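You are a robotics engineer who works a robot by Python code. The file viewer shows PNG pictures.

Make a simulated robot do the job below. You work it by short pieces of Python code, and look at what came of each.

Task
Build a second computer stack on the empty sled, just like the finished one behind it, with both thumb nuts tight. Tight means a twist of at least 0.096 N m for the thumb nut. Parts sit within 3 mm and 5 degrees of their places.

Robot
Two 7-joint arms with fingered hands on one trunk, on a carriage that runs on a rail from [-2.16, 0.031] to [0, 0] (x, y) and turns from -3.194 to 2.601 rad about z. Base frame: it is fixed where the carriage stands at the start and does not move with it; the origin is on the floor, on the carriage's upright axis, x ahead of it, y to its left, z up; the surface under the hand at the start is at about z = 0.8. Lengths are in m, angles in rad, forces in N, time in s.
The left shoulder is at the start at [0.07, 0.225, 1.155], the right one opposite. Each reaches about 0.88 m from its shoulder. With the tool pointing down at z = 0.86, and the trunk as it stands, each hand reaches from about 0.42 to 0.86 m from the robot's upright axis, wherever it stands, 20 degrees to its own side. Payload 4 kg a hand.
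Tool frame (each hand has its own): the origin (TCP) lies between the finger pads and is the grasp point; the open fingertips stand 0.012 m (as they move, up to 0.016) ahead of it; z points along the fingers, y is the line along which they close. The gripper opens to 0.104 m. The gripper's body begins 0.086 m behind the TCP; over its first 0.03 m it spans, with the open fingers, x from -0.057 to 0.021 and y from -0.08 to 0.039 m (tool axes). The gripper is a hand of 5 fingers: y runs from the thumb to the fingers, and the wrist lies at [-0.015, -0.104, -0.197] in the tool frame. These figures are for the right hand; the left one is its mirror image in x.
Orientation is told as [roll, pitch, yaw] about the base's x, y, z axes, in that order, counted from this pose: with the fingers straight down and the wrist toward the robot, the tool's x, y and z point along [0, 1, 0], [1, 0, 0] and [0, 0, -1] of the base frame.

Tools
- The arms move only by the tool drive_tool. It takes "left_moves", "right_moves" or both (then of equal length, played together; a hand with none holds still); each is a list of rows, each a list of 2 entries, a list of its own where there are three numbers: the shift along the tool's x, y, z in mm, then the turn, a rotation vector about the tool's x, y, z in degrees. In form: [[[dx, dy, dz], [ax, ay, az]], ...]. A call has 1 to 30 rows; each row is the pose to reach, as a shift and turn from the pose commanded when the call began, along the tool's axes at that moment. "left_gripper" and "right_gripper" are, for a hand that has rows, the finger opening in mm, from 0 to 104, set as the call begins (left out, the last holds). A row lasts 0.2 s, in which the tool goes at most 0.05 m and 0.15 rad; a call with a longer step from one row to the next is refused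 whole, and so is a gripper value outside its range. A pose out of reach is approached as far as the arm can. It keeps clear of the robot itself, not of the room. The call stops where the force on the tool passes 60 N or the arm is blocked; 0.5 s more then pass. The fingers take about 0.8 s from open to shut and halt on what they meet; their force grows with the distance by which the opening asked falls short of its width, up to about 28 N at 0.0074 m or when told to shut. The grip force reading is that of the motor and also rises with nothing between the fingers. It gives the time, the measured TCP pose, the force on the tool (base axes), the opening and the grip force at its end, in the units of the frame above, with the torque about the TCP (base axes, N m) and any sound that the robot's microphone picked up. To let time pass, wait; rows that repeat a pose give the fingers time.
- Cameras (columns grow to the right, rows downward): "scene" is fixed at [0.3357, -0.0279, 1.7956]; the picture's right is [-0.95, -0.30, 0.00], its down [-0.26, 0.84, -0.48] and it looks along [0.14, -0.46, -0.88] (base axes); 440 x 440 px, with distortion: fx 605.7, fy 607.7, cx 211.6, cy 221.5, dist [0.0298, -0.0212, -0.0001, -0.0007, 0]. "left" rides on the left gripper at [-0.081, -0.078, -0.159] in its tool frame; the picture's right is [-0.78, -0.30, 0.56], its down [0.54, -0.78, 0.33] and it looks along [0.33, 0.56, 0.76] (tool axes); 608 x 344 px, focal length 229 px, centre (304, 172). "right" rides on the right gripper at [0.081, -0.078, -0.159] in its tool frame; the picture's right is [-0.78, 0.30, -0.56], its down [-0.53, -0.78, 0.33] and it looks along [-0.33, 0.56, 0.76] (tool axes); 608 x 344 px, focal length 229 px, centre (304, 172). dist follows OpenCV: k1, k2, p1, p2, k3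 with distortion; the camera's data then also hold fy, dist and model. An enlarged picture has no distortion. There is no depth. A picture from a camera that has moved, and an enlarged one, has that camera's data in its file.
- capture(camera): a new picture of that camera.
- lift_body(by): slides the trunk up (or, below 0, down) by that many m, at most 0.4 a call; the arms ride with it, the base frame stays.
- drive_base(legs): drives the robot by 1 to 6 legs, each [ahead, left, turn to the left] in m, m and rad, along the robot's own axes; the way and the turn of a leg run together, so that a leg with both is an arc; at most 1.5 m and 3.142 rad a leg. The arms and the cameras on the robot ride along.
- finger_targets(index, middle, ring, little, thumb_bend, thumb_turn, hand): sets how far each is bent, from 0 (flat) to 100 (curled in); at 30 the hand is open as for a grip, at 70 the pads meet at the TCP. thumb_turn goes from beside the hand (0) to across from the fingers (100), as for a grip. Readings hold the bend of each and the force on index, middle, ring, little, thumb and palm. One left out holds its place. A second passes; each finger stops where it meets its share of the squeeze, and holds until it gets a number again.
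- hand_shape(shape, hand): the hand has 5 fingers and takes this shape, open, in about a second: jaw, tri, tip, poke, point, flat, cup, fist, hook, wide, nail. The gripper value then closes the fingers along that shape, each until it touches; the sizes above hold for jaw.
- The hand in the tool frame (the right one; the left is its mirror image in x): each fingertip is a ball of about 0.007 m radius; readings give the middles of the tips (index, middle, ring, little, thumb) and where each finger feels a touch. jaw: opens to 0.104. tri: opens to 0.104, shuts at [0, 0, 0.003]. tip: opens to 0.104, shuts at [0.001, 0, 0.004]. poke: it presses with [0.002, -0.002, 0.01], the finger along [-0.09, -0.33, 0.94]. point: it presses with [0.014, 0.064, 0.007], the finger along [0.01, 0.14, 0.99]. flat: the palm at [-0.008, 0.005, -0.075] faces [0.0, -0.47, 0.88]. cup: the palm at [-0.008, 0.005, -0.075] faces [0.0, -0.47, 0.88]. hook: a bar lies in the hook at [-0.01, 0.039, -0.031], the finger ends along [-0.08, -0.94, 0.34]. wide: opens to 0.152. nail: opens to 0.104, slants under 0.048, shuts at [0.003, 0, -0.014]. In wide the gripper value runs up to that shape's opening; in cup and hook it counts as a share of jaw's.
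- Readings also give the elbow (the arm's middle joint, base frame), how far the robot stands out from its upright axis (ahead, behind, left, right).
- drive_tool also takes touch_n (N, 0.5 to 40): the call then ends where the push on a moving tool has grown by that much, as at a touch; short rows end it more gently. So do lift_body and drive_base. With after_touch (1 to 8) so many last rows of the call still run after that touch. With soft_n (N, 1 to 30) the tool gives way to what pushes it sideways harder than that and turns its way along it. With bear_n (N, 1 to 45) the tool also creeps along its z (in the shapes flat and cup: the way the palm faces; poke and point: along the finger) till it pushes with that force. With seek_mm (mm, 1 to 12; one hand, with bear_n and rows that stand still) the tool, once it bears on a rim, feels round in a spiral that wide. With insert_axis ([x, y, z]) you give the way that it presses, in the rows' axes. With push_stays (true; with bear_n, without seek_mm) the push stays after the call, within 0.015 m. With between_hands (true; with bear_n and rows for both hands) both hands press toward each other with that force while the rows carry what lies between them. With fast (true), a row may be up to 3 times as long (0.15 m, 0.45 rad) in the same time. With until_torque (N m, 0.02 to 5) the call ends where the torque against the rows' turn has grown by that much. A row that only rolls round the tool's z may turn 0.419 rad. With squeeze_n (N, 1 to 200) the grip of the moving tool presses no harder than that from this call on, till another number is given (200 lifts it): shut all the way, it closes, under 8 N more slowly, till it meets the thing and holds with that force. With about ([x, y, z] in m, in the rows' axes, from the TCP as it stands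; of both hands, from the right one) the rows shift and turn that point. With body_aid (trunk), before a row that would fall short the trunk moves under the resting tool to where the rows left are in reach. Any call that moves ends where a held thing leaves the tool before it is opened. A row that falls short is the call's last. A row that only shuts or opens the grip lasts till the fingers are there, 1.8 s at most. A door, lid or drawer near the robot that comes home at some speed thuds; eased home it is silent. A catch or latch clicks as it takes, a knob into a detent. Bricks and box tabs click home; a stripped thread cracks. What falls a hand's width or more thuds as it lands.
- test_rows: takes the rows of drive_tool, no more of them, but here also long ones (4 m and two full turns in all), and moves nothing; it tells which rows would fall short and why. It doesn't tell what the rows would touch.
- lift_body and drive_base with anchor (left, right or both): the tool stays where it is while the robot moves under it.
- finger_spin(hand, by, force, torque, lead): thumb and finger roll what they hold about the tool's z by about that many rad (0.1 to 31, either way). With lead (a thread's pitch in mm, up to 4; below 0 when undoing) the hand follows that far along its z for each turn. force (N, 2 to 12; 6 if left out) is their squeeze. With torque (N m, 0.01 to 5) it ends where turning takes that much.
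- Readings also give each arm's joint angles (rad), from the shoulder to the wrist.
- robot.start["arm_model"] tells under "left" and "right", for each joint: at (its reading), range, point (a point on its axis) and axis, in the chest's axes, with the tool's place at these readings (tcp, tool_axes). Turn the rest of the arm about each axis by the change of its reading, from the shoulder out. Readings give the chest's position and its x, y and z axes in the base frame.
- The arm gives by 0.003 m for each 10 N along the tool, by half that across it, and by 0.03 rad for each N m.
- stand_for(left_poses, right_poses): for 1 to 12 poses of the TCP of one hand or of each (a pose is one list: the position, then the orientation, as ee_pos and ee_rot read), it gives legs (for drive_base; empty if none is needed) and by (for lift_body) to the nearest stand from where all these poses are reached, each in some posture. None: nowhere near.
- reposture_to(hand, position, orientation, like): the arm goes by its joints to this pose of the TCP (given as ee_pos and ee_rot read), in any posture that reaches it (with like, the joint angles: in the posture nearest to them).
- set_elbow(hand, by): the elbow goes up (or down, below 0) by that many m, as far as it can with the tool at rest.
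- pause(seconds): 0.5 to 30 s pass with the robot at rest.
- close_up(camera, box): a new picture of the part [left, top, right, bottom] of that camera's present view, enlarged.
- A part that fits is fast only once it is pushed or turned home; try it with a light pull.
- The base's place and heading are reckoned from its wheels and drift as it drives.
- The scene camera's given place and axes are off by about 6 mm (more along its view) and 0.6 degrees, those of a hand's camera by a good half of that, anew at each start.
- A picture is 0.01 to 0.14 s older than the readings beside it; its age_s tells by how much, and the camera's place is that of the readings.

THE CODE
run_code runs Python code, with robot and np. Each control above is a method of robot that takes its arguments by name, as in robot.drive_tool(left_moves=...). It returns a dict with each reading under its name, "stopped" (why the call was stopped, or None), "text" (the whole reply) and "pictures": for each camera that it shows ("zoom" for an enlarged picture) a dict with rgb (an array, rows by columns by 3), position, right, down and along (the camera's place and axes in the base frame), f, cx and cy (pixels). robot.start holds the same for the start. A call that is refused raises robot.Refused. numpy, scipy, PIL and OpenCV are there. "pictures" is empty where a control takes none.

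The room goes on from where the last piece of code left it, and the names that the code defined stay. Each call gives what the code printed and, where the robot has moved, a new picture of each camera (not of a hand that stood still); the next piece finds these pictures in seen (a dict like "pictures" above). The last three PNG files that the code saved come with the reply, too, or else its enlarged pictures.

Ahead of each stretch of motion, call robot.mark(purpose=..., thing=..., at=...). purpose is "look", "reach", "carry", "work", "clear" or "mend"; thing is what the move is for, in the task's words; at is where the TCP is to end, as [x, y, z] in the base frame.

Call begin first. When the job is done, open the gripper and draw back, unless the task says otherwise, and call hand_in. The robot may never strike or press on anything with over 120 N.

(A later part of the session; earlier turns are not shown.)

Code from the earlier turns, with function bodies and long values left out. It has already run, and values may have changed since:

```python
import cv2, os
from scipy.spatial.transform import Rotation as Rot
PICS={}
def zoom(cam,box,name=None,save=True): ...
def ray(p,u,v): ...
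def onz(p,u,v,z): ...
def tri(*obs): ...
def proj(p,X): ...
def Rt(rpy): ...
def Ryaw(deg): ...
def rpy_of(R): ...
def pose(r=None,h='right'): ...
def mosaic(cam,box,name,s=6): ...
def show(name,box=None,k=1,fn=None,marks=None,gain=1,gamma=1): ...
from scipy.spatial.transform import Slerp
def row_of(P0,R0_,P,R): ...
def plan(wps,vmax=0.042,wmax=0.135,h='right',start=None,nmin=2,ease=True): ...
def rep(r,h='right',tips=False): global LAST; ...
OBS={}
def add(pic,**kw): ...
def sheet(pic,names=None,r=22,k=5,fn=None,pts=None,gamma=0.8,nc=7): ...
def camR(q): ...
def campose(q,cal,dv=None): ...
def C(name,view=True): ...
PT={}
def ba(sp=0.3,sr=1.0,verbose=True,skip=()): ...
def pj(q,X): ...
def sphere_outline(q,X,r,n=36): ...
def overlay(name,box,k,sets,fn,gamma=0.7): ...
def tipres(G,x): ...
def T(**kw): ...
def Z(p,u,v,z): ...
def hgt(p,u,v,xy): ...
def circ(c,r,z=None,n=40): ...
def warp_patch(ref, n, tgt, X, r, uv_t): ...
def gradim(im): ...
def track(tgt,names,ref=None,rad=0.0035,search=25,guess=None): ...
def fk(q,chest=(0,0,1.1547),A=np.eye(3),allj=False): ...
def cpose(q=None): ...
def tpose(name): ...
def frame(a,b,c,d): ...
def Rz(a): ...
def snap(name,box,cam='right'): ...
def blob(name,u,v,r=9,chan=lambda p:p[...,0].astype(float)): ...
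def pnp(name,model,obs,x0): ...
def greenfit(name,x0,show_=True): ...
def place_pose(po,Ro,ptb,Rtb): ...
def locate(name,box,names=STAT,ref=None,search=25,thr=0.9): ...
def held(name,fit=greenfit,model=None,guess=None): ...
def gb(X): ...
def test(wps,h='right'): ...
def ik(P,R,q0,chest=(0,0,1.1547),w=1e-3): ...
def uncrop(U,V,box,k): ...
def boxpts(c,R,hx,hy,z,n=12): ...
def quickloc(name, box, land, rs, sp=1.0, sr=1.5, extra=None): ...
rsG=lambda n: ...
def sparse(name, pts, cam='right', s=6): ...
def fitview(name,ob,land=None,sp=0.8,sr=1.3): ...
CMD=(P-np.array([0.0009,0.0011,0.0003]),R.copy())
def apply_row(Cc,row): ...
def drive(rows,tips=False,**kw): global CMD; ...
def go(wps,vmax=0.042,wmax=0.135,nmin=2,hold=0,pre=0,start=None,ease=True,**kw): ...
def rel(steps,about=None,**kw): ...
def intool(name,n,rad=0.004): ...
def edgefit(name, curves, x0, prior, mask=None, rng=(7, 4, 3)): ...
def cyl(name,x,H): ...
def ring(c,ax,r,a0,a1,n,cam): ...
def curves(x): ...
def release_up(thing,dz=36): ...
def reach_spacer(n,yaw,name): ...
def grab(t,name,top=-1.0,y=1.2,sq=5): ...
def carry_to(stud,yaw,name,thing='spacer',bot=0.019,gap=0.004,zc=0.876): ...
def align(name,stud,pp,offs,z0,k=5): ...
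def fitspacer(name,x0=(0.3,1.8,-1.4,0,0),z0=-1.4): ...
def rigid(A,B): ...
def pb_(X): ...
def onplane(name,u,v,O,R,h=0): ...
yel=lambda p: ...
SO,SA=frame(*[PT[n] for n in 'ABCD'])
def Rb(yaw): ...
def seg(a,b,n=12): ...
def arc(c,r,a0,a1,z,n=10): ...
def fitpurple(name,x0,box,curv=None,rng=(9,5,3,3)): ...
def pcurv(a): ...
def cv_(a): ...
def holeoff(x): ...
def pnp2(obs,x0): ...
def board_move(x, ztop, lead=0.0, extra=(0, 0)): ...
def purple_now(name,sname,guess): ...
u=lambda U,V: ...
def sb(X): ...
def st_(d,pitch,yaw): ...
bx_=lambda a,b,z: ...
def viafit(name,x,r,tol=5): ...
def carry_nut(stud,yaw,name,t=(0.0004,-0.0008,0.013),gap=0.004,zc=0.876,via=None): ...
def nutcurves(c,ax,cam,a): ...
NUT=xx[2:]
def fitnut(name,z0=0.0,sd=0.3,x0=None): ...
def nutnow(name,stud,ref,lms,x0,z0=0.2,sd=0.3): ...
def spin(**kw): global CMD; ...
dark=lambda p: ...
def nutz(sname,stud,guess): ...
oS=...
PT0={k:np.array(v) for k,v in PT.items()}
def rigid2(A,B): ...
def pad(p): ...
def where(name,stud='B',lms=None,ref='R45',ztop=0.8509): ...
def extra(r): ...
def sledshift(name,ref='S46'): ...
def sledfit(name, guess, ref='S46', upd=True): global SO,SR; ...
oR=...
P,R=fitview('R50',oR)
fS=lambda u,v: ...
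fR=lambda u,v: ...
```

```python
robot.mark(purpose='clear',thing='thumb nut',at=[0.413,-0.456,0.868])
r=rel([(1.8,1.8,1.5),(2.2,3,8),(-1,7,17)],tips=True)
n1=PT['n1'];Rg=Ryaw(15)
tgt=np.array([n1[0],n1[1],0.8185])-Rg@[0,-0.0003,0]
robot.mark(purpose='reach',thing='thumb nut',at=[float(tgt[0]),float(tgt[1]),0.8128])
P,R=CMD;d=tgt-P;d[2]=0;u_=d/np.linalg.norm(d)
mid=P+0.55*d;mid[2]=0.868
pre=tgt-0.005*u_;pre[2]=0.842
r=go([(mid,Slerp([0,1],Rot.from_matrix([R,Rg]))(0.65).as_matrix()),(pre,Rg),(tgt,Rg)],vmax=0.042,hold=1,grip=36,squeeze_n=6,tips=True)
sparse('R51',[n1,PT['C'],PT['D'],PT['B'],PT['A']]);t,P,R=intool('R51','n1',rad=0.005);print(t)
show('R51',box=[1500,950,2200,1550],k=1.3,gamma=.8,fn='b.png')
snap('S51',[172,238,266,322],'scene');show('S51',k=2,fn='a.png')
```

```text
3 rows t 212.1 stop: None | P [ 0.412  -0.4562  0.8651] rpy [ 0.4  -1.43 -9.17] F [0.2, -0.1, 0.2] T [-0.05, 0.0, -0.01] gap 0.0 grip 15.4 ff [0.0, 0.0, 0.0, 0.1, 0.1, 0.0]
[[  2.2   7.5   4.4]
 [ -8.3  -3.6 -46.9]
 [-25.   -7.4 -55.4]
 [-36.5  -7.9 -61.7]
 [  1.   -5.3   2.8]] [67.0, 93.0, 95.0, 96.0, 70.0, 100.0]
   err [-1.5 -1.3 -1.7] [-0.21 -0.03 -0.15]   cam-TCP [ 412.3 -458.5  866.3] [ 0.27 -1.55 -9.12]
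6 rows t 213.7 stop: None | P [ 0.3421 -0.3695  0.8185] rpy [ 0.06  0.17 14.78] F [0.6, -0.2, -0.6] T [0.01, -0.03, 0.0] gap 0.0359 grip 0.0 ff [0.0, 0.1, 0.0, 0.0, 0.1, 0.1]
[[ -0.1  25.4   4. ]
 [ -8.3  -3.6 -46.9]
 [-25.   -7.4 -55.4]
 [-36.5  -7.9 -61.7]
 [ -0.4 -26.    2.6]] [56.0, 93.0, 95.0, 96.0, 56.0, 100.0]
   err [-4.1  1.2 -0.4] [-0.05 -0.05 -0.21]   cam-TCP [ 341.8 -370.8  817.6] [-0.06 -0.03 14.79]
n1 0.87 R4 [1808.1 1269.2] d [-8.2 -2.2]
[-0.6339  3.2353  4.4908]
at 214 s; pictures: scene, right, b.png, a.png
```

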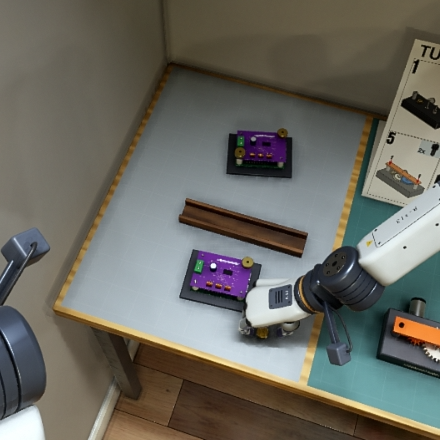

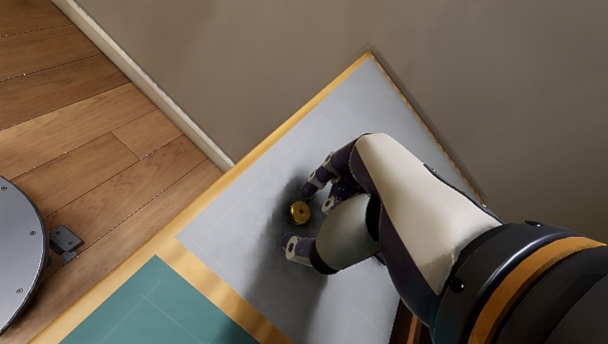

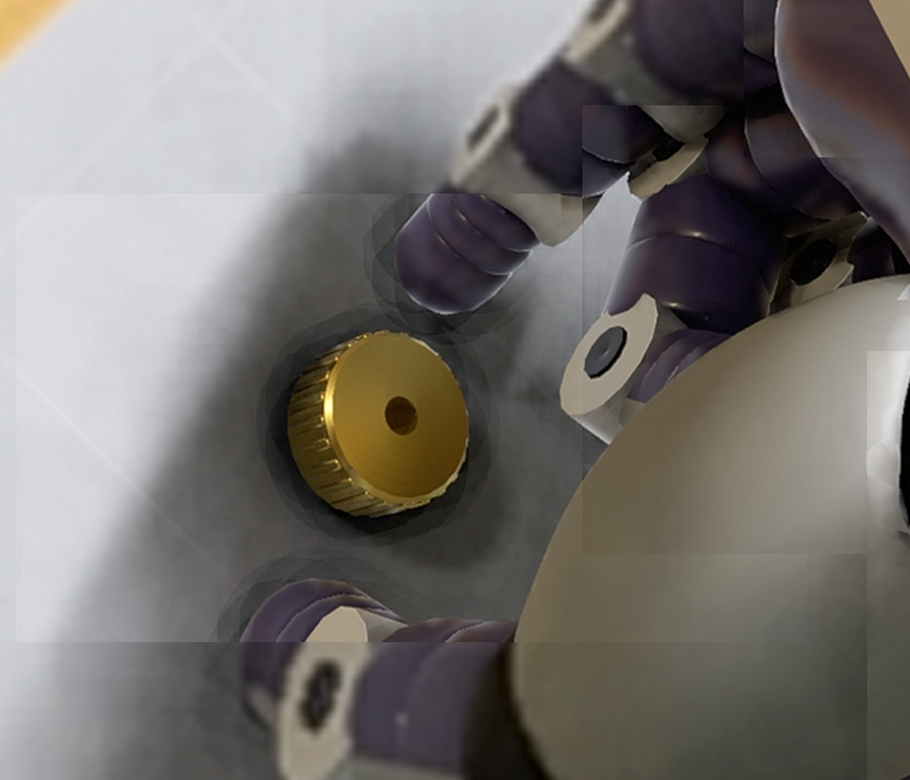

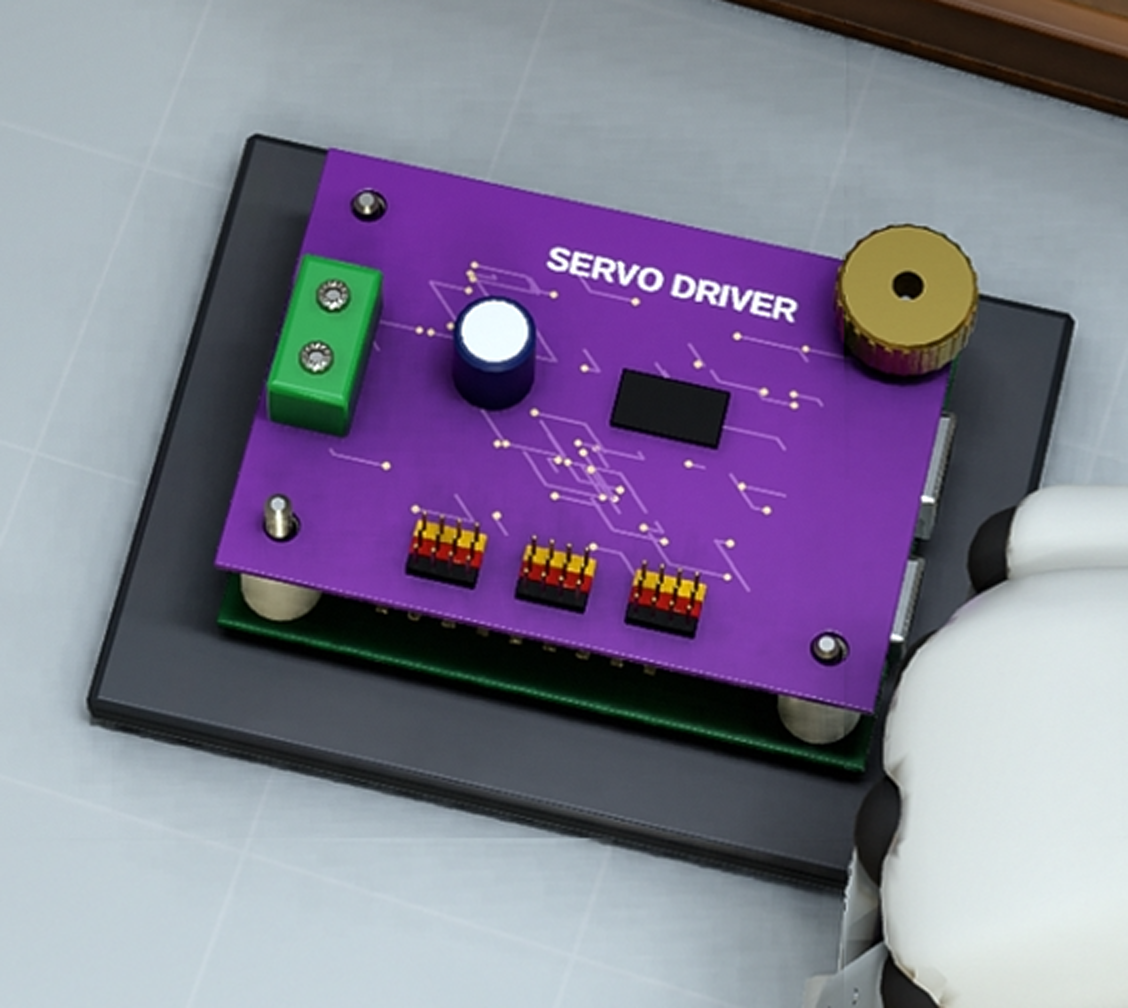

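```python
grab(np.array([-0.7,2.0,4.49]),'R52',top=0.6,y=0,sq=6)
x,c,ax=fitnut('R52',z0=0.5,sd=0.5,x0=[0.3,-0.6,0.5,0,0])
print(cpose()[0],c,ax)
```

```text
6 rows t 215.4 stop: None | P [ 0.3448 -0.3723  0.8136] rpy [ 0.17  0.17 14.78] F [0.1, 0.3, -0.9] T [0.01, -0.02, 0.0] gap 0.0173 grip 5.4 ff [4.4, 0.0, 0.1, 0.1, 4.3, 0.0]
[[ -0.5  13.8   3.9]
 [ -7.9  -3.5 -51.3]
 [-24.3  -7.2 -59.7]
 [-34.8  -7.6 -66.4]
 [ -0.2 -17.1   2.9]] [65.0, 96.0, 98.0, 100.0, 63.0, 100.0]
right_touch [[0.0028, 0.0086, 0.0039], None, None, None, [0.0024, -0.0111, 0.0031]]
   err [-1.9 -1.7 -0.3] [-0.06  0.02 -0.19]   cam-TCP [ 345.8 -373.6  814.3] [-0.06  0.03 14.77]
edgefit 63 pts median err 0.44
nut in tool [ 2.18 -1.29  0.68 -5.39 -4.89]
[ 0.3458 -0.3736  0.8143] [ 0.344  -0.3719  0.8136] [-0.0336 -0.0656 -0.9973]
at 215 s; pictures: scene, right, b.png, o0.png
```

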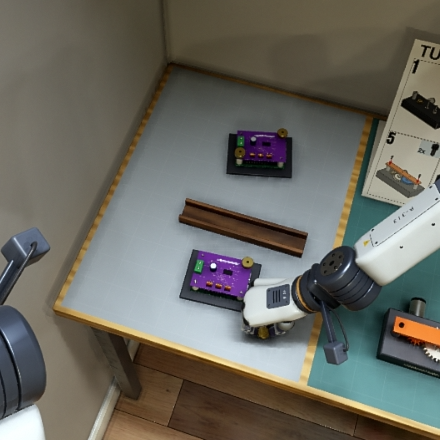

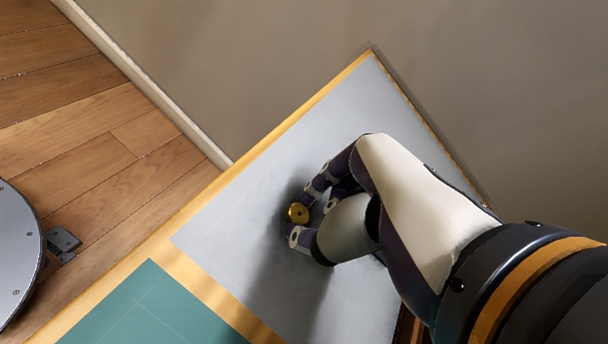

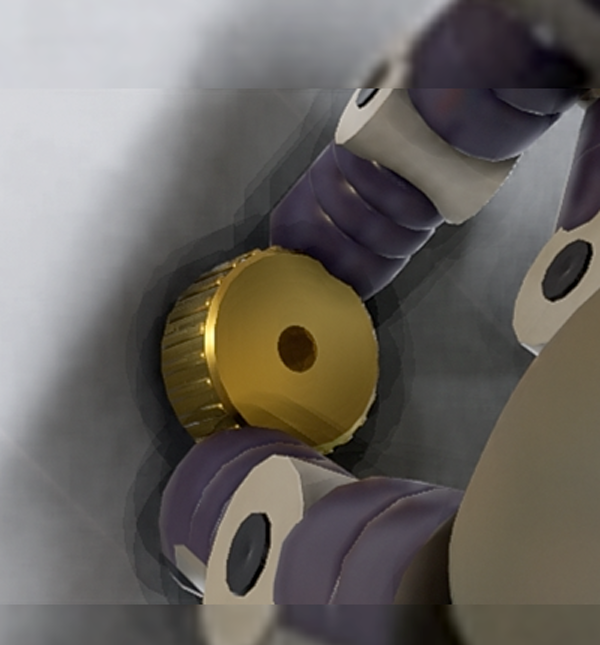

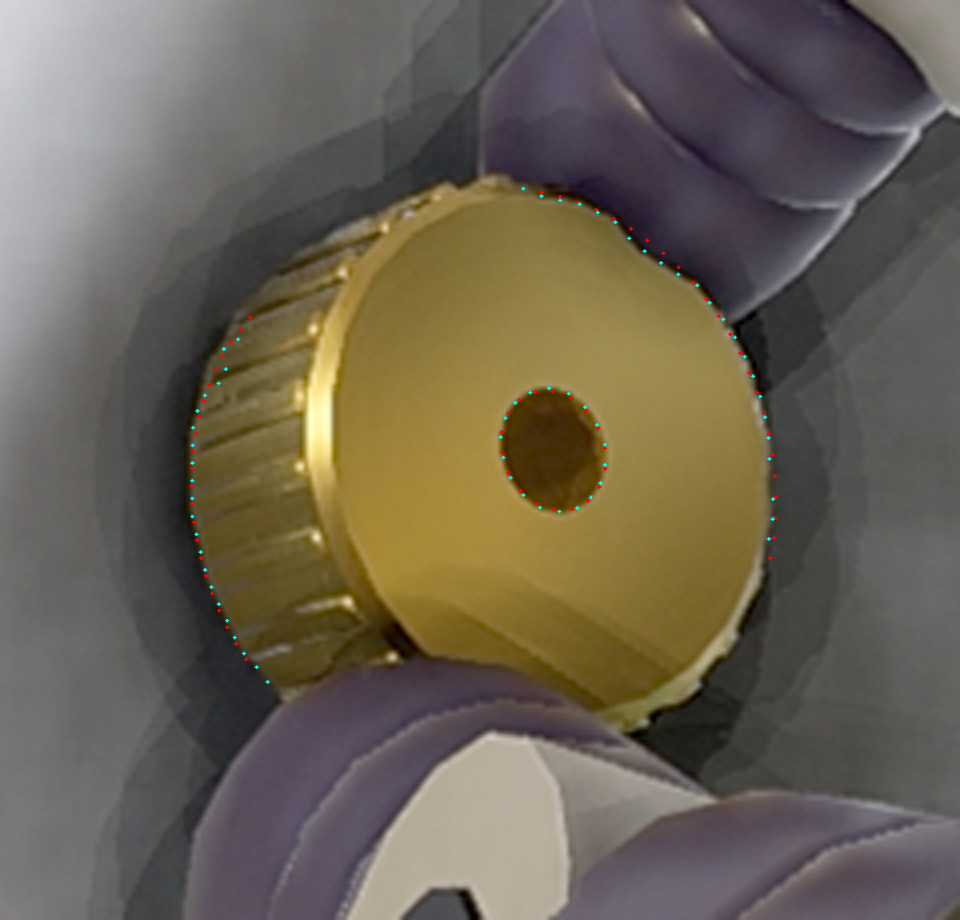

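```python
r=drive([[[1.0,0,0],[0,0,0]],[[3.6,0,0.1],[0,0,0]],[[1.7,0,0.2],[0,0,0]],[[1.7,0,0.2],[0,0,0]]],grip=27,tips=True)
sparse('R53',[cpose()[0]])
x,c,ax=fitnut('R53',z0=cpose()[0][2]*1e3-813.1,sd=0.4,x0=[0.4,-1.3,0.9,0,0])
print(c,ax)
```

```text
4 rows t 216.8 stop: None | P [ 0.3462 -0.3697  0.814 ] rpy [ 0.17  0.17 14.78] F [0.0, -0.9, 0.0] T [-0.01, 0.01, -0.02] gap 0.027 grip 0.1 ff [0.0, 0.0, 0.0, 0.1, 0.1, 0.1]
[[ -0.2  20.6   3.8]
 [ -8.9  -3.3 -49.1]
 [-25.2  -7.4 -55.9]
 [-36.2  -8.3 -63.4]
 [  0.2 -20.9   2.9]] [59.0, 94.0, 96.0, 97.0, 60.0, 100.0]
   err [-0.  -0.5  0.2] [-0.02  0.03 -0.09]   cam-TCP [ 346.6 -371.1  814.5] [-0.03  0.04 14.83]
edgefit 44 pts median err 0.98
nut in tool [ -0.28   0.     1.35   8.06 -20.84]
[ 0.3466 -0.3714  0.8132] [-0.2172  0.0232 -0.9759]
at 217 s; pictures: scene, right, o0.png
```

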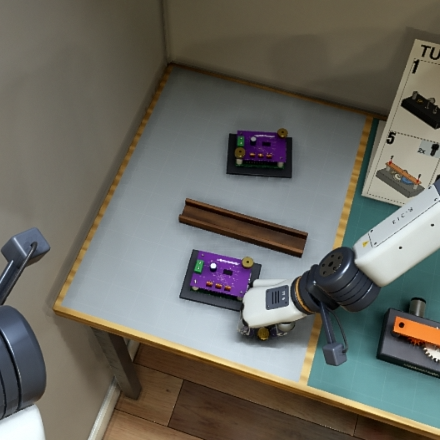

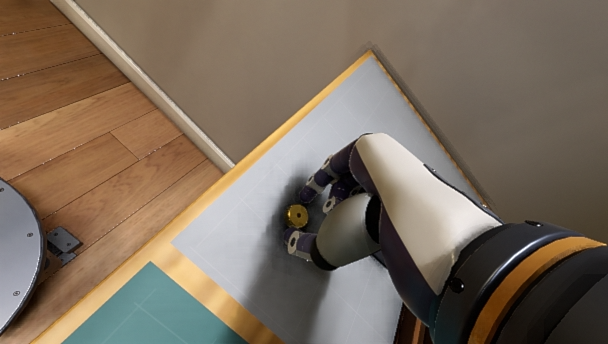

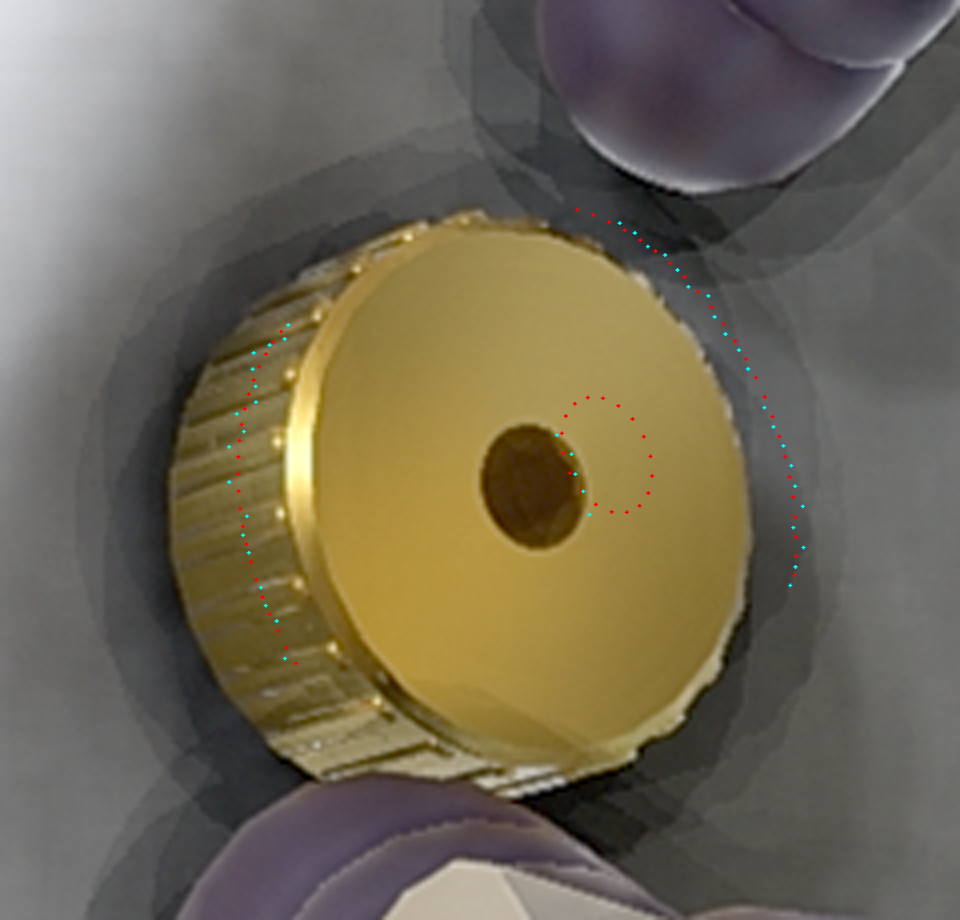

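```python
P,R=tpose('R53');X=Z('R53',1660+535/4-.4,1170+486/4-.4,0.8131);t=R.T@(X-P)*1e3;print(X,t)
x,c,ax=fitnut('R53',z0=t[2],sd=0.4,x0=[t[0],t[1],t[2],0,0]);print(c,ax)
```

```text
[ 0.3436 -0.3698  0.8131] [ 2.0316 -2.5346  1.3991]
edgefit 64 pts median err 0.27
nut in tool [ 2.06 -2.55  1.48 -1.66 -2.19]
[ 0.3436 -0.3698  0.813 ] [-0.0173 -0.0224 -0.9996]
at 217 s; pictures: o0.png
```

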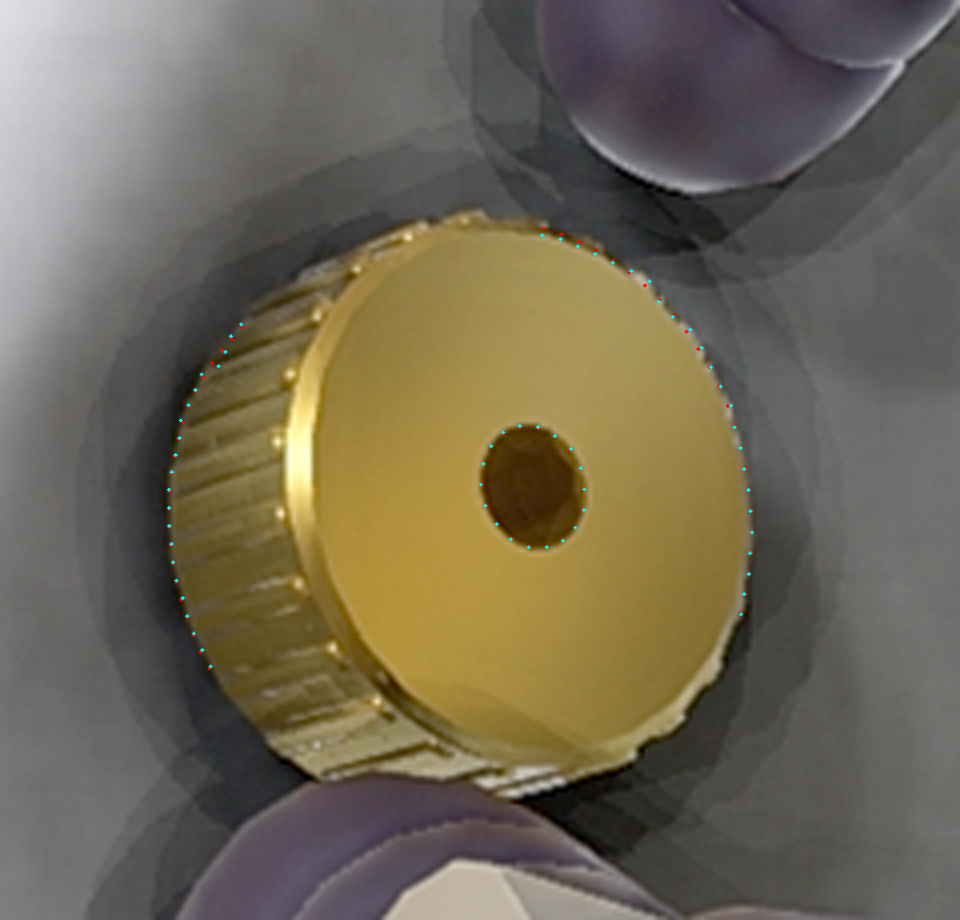

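```python
r=drive([[[0.9,-0.8,0.8],[0,0,0]]]*2)
def nutguess(name,z):
    sparse(name,[cpose()[0]])
    im=PICS[name]['rgb'][1230:1350,1740:1870].astype(np.float32)
    g=cv2.GaussianBlur(im[...,0]+im[...,1],(0,0),5)-cv2.GaussianBlur(im[...,0]+im[...,1],(0,0),16)
    j,i=np.unravel_index(np.argmin(g[15:-15,15:-15]),g[15:-15,15:-15].shape)
    P,R=tpose(name);X=Z(name,1755+i,1245+j,z);return R.T@(X-P)*1e3
t=nutguess('R54',0.8131);print(t)
x,c,ax=fitnut('R54',z0=t[2],sd=0.4,x0=[t[0],t[1],t[2],0,0]);print(c,ax)
```

```text
2 rows t 217.5 stop: None | P [ 0.3459 -0.3685  0.811 ] rpy [ 0.17  0.06 14.78] F [-0.6, -0.4, 1.3] T [-0.01, -0.02, -0.02] gap 0.0275 grip 0.1 ff [1.6, 0.0, 0.1, 0.0, 0.0, 0.0]
right_touch [[0.0024, 0.0219, 0.0123], None, None, None, None]
   err [ 1.  -0.3 -1. ] [-0.07 -0.02 -0.12]   cam-TCP [ 346.7 -370.6  813. ] [-0.09  0.   14.78]
[ 1.2017 -2.7095 -0.0694]
edgefit 64 pts median err 0.25
nut in tool [ 1.   -2.57 -0.06 -1.13 -1.4 ]
[ 0.344  -0.3703  0.8131] [-0.0103 -0.0161 -0.9998]
at 217 s; pictures: scene, o0.png
```

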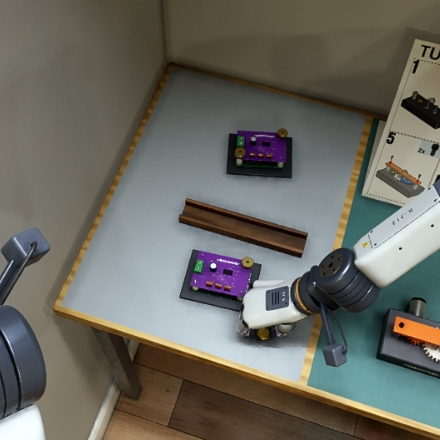

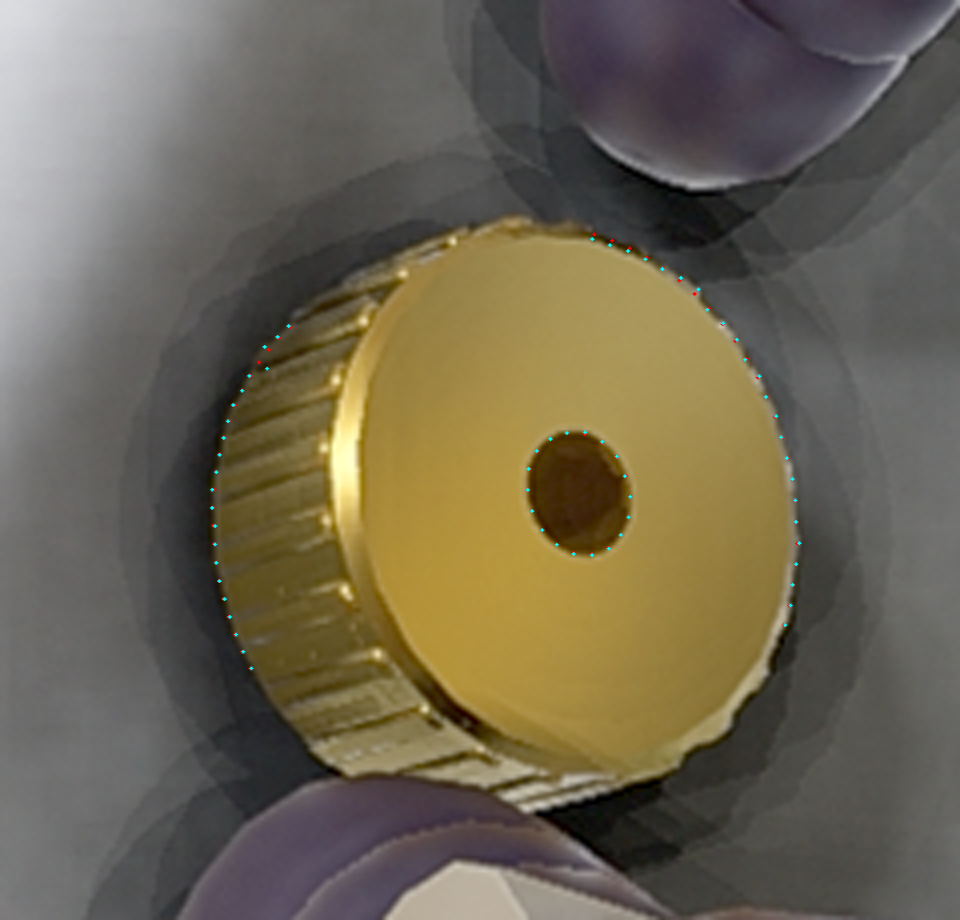

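```python
r=drive([[[0.4,-0.6,-0.1],[0,0,0]]]*4,grip=0,squeeze_n=6,tips=True)
t=nutguess('R55',0.8131);print(t)
x,c,ax=fitnut('R55',z0=t[2],sd=0.4,x0=[t[0],t[1],t[2],0,0]);print(c,ax)
```

```text
4 rows t 219.1 stop: None | P [ 0.3451 -0.3688  0.8124] rpy [ 0.17  0.17 14.78] F [0.5, 0.6, -0.4] T [0.0, 0.04, -0.02] gap 0.0166 grip 3.1 ff [3.7, 0.0, 0.0, 0.0, 3.1, 0.0]
[[  0.1  14.1   4.2]
 [ -9.1  -2.8 -54.2]
 [-25.   -5.6 -61.7]
 [-36.5  -8.4 -66.6]
 [  0.2 -17.    3.2]] [64.0, 97.0, 99.0, 100.0, 63.0, 100.0]
right_touch [[0.0016, 0.0098, 0.0037], None, None, None, [0.0016, -0.0114, 0.0026]]
   err [-0.4 -0.2 -0.1] [-0.01  0.16 -0.16]   cam-TCP [ 344.3 -370.1  813.6] [-0.01  0.16 14.72]
[ 1.8567 -0.9744  0.4967]
edgefit 64 pts median err 0.22
nut in tool [ 2.01 -0.67  0.46 -3.98 -3.7 ]
[ 0.3431 -0.3683  0.8131] [-0.0283 -0.0487 -0.9984]
at 219 s; pictures: scene, right, o0.png
```

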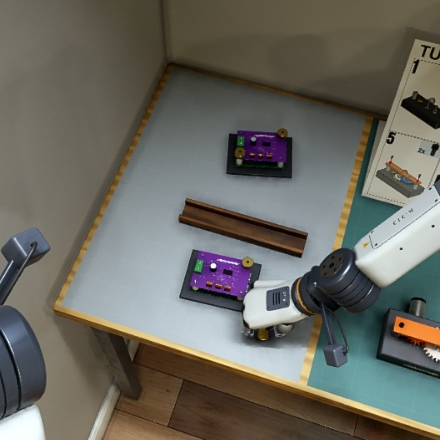

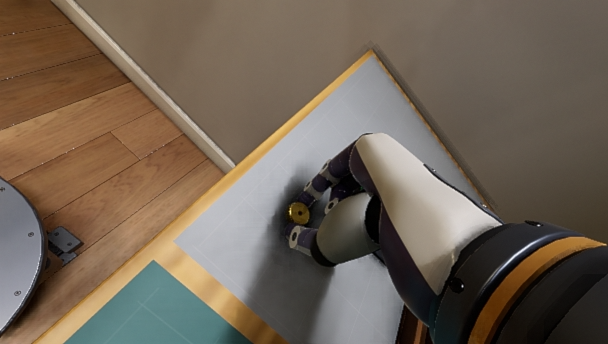

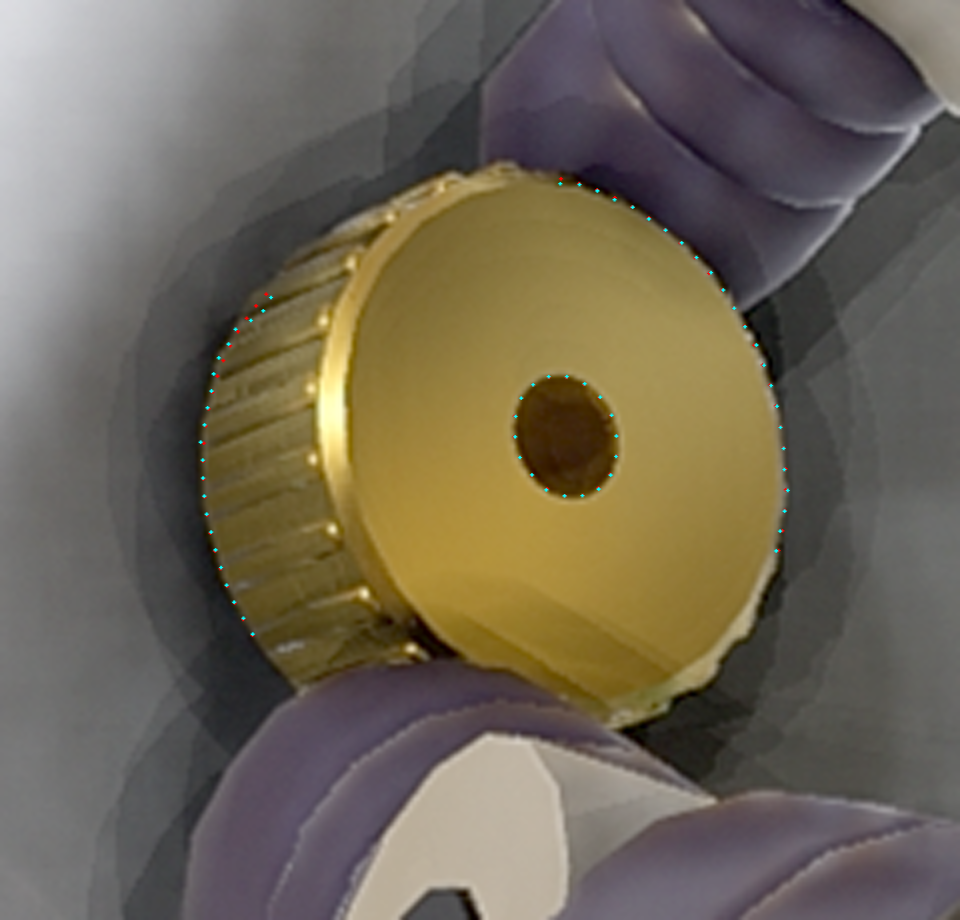

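```python
PT['nB']=np.r_[PT['B'][:2],0.8509]
for k in OBS: OBS[k].pop('n1',None)
pp=carry_nut('D',24,'R56',t=(0.0015,-0.00115,0.0135),gap=0.0045,zc=0.874)
print(pp)
o=track('R56',['A','C','D'],ref='R50',rad=0.0028,search=25)
t=nutguess('R56b',cpose()[0][2]-0.0005);print(t)
```

```text
7 rows t 221.0 stop: None | P [ 0.4795 -0.4145  0.8622] rpy [-0.11  0.   23.89] F [-0.1, -0.1, 0.7] T [0.03, -0.04, -0.01] gap 0.0153 grip 2.8 ff [2.8, 0.1, 0.1, 0.0, 2.7, 0.1]
[[  1.1  14.1   4.5]
 [ -8.6  -3.  -55.2]
 [-25.   -4.8 -62.4]
 [-36.4  -7.  -68.8]
 [ -0.4 -16.    3.2]] [64.0, 98.0, 100.0, 100.0, 63.0, 100.0]
right_touch [[0.0018, 0.0082, 0.0044], None, None, None, [0.002, -0.0117, 0.0029]]
   err [-0.5 -1.  -1. ] [-0.06 -0.14 -0.14]   cam-TCP [ 479.3 -415.8  862. ] [-0.11 -0.11 23.86]
{'n1': array([ 588.7232, 1805.7314]), 'A': array([1927.0307, 1540.6968]), 'C': array([1331.1919, 1747.1117]), 'D': array([1742.9055, 1294.6575])}
A 0.64 R50 [1947.9 1520.3] d [ 20.9 -20.4]
C 0.89 R50 [1330.2 1757.3] d [-1.  10.2]
D 0.57 R50 [1720.6 1309.3] d [-22.3  14.6]
[ 2.3239 -0.7328  0.4941]
at 221 s; pictures: scene, right, sheet_R56.png, b.png
```

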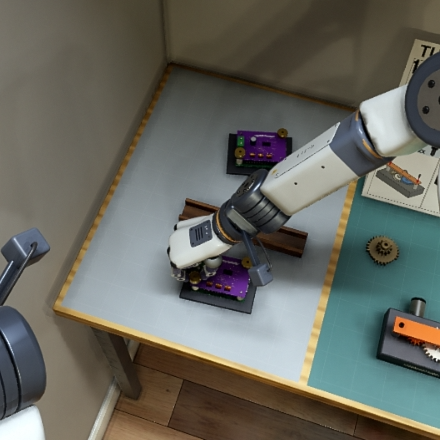

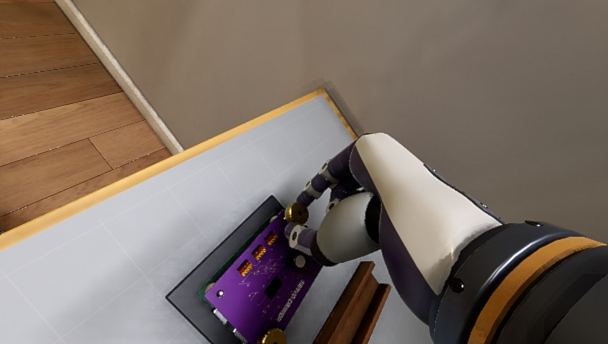

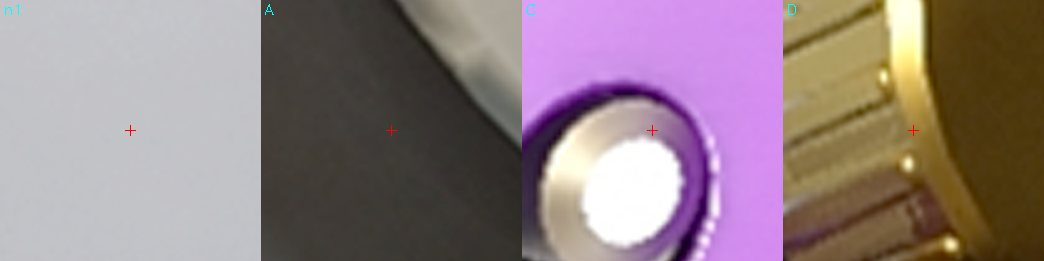

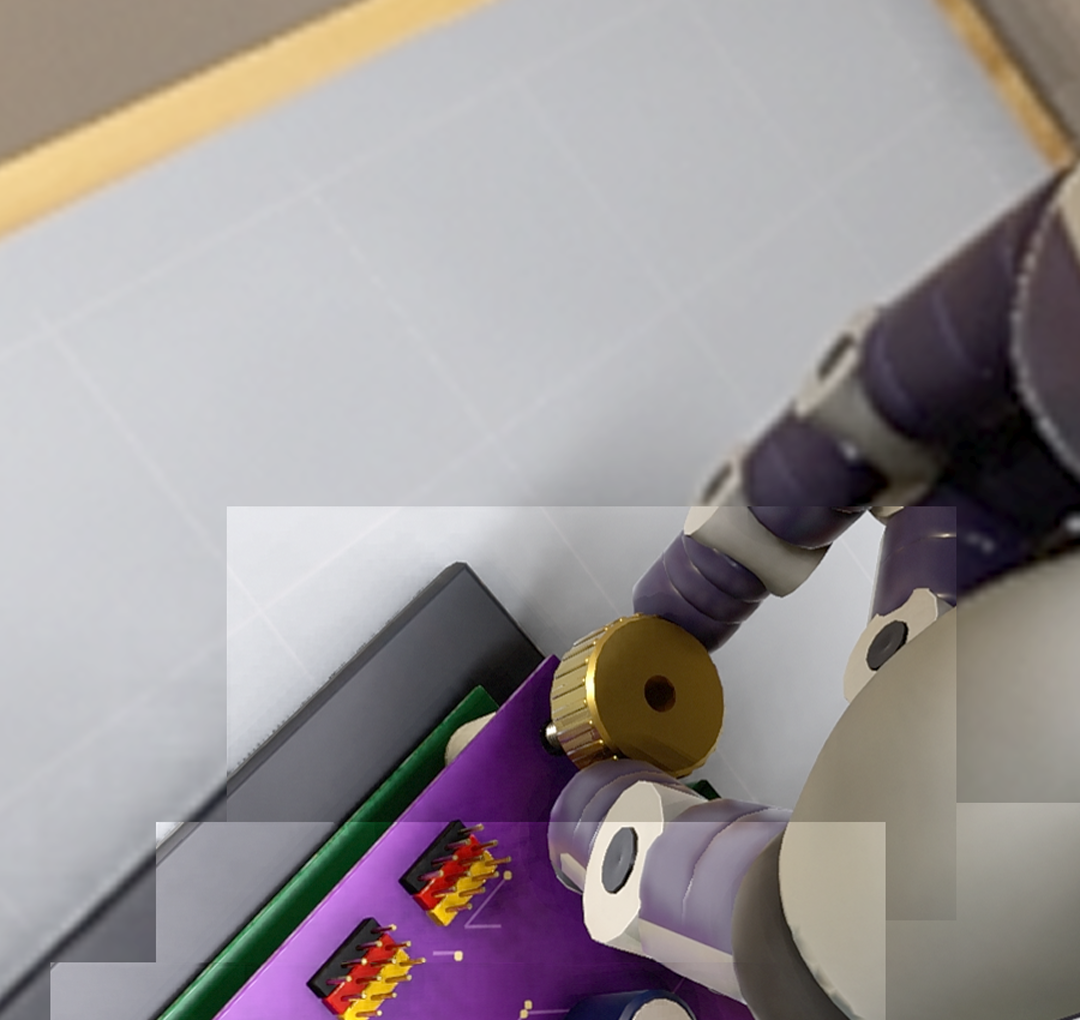

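```python
padsS={'q1':(415,509),'q2':(497,515),'q3':(592,547),'q4':(727,577),'q5':(730,543),'q6':(766,510),'q7':(688,464),'q8':(584,368),'q9':(534,412),'q10':(554,496),'q11':(636,301),'q12':(386,465)}
for n,(a,b) in padsS.items():
    uv=blob('S51',a/2,b/2,r=4,chan=pad);PT[n]=Z('S51',*uv,0.8374)
sledfit('S51',{'A':(183,100),'C':(412.5,322),'D':(138,251)});PT['nB']=np.r_[PT['B'][:2],0.8509]
PADS=list(padsS)
def padview(name,shift=(0,0),pads=None,extra=None):
    pads=pads or PADS
    sparse(name,[cpose()[0],PT['q1'],PT['q3'],PT['q6'],PT['q9'],PT['C'],PT['q11'],PT['q8']])
    q=C(name);im=q['rgb'][...,1].astype(np.float32)
    dog=cv2.GaussianBlur(im,(0,0),2.2)-cv2.GaussianBlur(im,(0,0),6)
    uv={n:pj(q,PT[n])[0] for n in pads};uv={n:p for n,p in uv.items() if 60<p[0]<3580 and 60<p[1]<2000}
    S=sum(np.clip(dog[int(round(p[1]))-30:int(round(p[1]))+31,int(round(p[0]))-30:int(round(p[0]))+31],0,40) for p in uv.values())
    j,i=np.unravel_index(np.argmax(cv2.GaussianBlur(S,(0,0),1.5)),S.shape);sh=np.array([i-30,j-30]);ob={}
    for n,p in uv.items():
        g=np.round(p+sh).astype(int);w=dog[g[1]-6:g[1]+7,g[0]-6:g[0]+7];jj,ii=np.unravel_index(np.argmax(w),w.shape)
        if w.max()>12 and 0<ii<12 and 0<jj<12:
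            b_=blob(name,g[0]-6+ii,g[1]-6+jj,r=8,chan=pad)
            if b_ is not None and np.linalg.norm(b_-(g-6+[ii,jj]))<2: ob[n]=b_
    print('shift',sh,list(ob))
    P,R=fitview(name,ob);print('TCP',(P*1e3).round(1),np.degrees(rpy_of(R)).round(2));return P,R
P,R=padview('R57')
q=C('R57');print('C pred',pj(q,PT['C']),'seen',pp['C']+np.array([632-652,192-130])/5)
x,c,ax=fitnut('R57',z0=0.5,sd=0.3,x0=[2.3,-0.7,0.5,-3,-3])
print('top-stud',((c-PT['D'])*1e3).round(2),'bottom-stud',((c+ax*.013-PT['D'])*1e3).round(2),ax)
show('R57',box=[1250,1100,2050,1950],k=1.3,gamma=.7,fn='b.png',marks=[pj(q,PT[n])[0] for n in PADS+['C','D']]+[pj(q,np.r_[PT['D'][:2],.8374])[0]])
```

```text
A 0.91 [182.9  99.7]
C 0.92 [412.8 321.3]
D 0.91 [138.5 251.5]
rot -8.55 res [[0.02, 0.01], [-0.03, 0.01], [0.01, -0.02]]
{'A': [481.6, -465.5, 839.4], 'B': [401.9, -470.9, 845.2], 'C': [398.5, -419.1, 839.5], 'D': [478.2, -413.8, 845.2]} centre [ 440.  -442.3    0. ] angle 3.81
shift [-2  8] ['q1', 'q2', 'q3', 'q4', 'q5', 'q6', 'q7', 'q8', 'q9', 'q10', 'q11']
R57 11 landmarks, view [ 1.18  0.35 -0.61 -0.18  0.16  0.29] rms 0.96 {'q2': [-1.5, -1.2], 'q5': [0.8, -1.7], 'q7': [-1.2, 2.2]}
TCP [ 480.5 -415.4  861.4] [-0.12 -0.1  23.87]
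C pred [[1326.2638 1759.6105]] seen [1327.1919 1759.5117]
edgefit 64 pts median err 0.26
nut in tool [ 2.2  -0.58  0.6  -0.07 -5.41]
top-stud [ 0.85  0.09 15.59] bottom-stud [ 0.24 -0.22  2.61] [-0.0468 -0.0237 -0.9986]
at 221 s; pictures: o0.png, b.png
```

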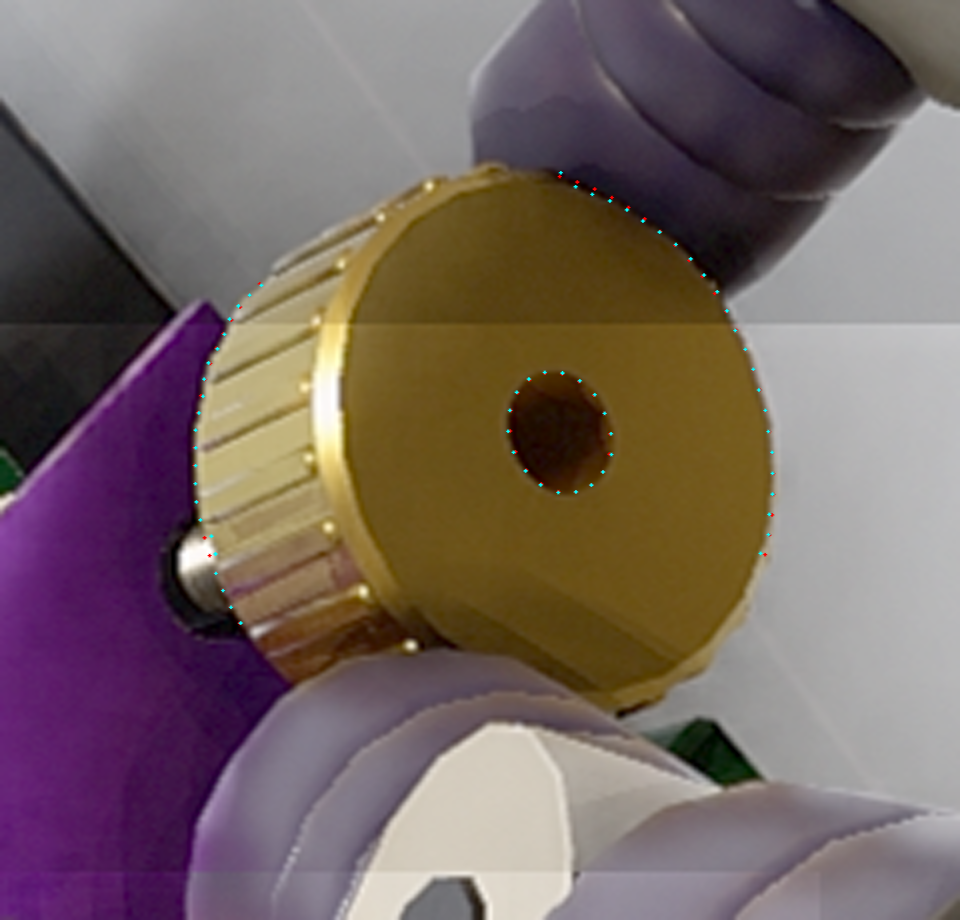

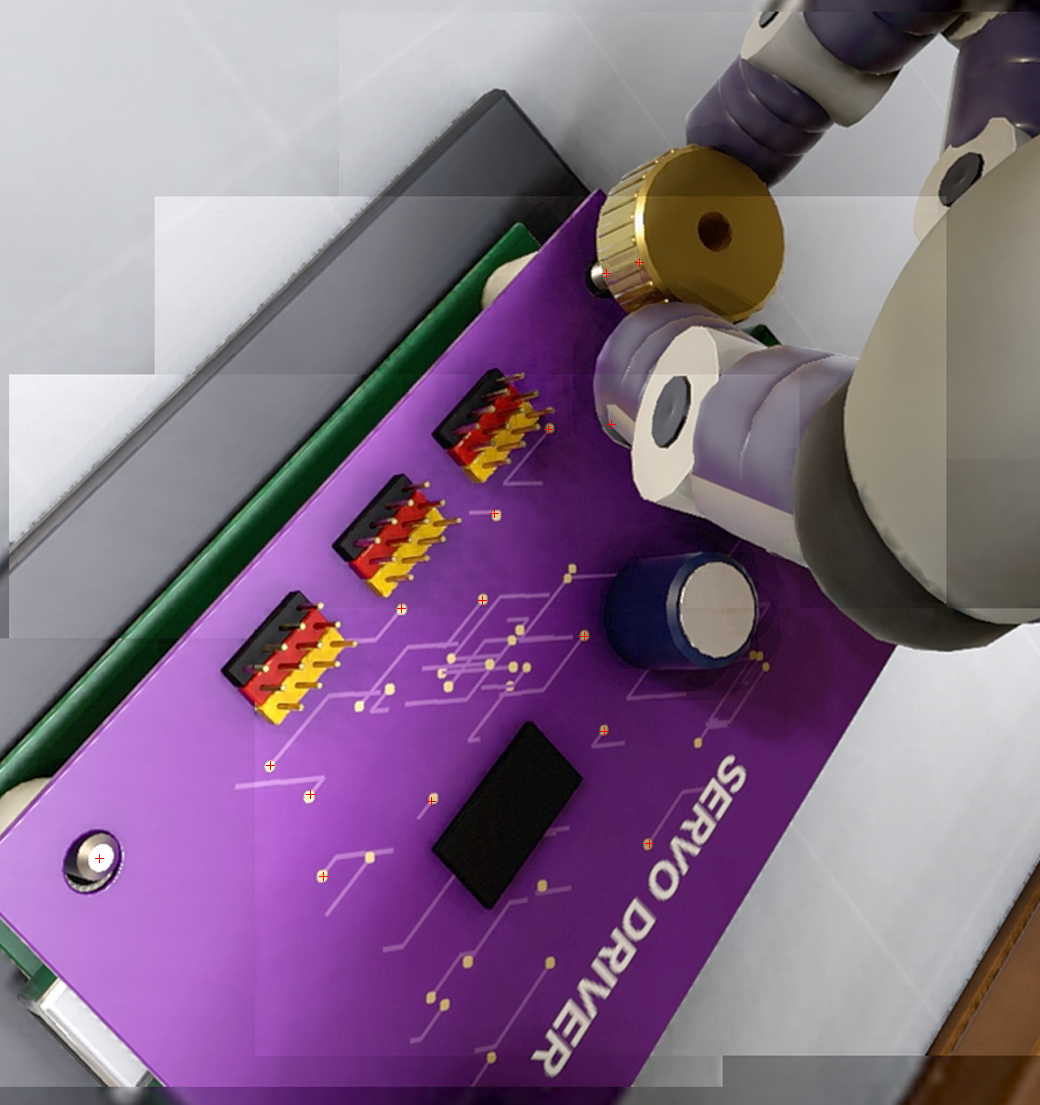

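```python
robot.mark(purpose='carry',thing='thumb nut',at=[0.4802,-0.4153,0.855])
r=rel([(-.1,0.1,-2.2),(-.2,0.15,-4.2),(-.3,0.15,-5.6),(-.3,0.15,-6.4)],touch_n=2.5,tips=True)
P,R=padview('R58')
x,c,ax=fitnut('R58',z0=0.6,sd=0.4,x0=[2.2,-0.6,0.6,0,-4])
print('top-stud',((c-PT['D'])*1e3).round(2),'bottom-stud',((c+ax*.013-PT['D'])*1e3).round(2),ax,'stud in tool',R.T@(np.r_[PT['D'][:2],c[2]]-P)*1e3)
show('R58',box=[1500,1100,2050,1600],k=1.6,gamma=.7,fn='b.png')
```

```text
4 rows t 222.3 stop: None | P [ 0.4786 -0.4137  0.8557] rpy [-0.11  0.   23.89] F [0.6, -0.2, -0.1] T [0.01, -0.01, 0.0] gap 0.015 grip 3.2 ff [3.1, 0.1, 0.0, 0.1, 2.4, 0.1]
[[ -0.2  14.2   3.4]
 [ -8.4  -3.1 -54.4]
 [-25.   -4.8 -62.4]
 [-36.1  -6.8 -67.4]
 [ -0.4 -16.    3.2]] [63.0, 97.0, 99.0, 100.0, 63.0, 100.0]
right_touch [[0.0015, 0.0086, 0.0037], None, None, None, [0.0023, -0.0104, 0.0027]]
   err [ 0.4 -1.2  0.5] [-0.08 -0.23 -0.22]   cam-TCP [ 480.4 -416.6  857.6] [-0.19 -0.21 23.75]
shift [15  0] ['q1', 'q2', 'q3', 'q4', 'q5', 'q6', 'q7', 'q8', 'q9', 'q10', 'q11']
R58 11 landmarks, view [-0.64  0.81 -1.82 -0.06  1.29  0.75] rms 1.01 {'q2': [-1.6, -1.5], 'q5': [0.9, -1.7], 'q7': [-1.0, 2.1], 'q11': [1.5, -0.3]}
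TCP [ 479.6 -415.7  855.7] [-0.16 -0.14 23.8 ]
edgefit 64 pts median err 0.33
nut in tool [ 2.   -0.32  0.8  -0.96 -4.2 ]
top-stud [ 0.32 -0.23  9.68] bottom-stud [-0.08 -0.58 -3.31] [-0.0313 -0.0273 -0.9991] stud in tool [ 2.344  -0.527   0.8025]
at 222 s; pictures: scene, right, o0.png, b.png
```

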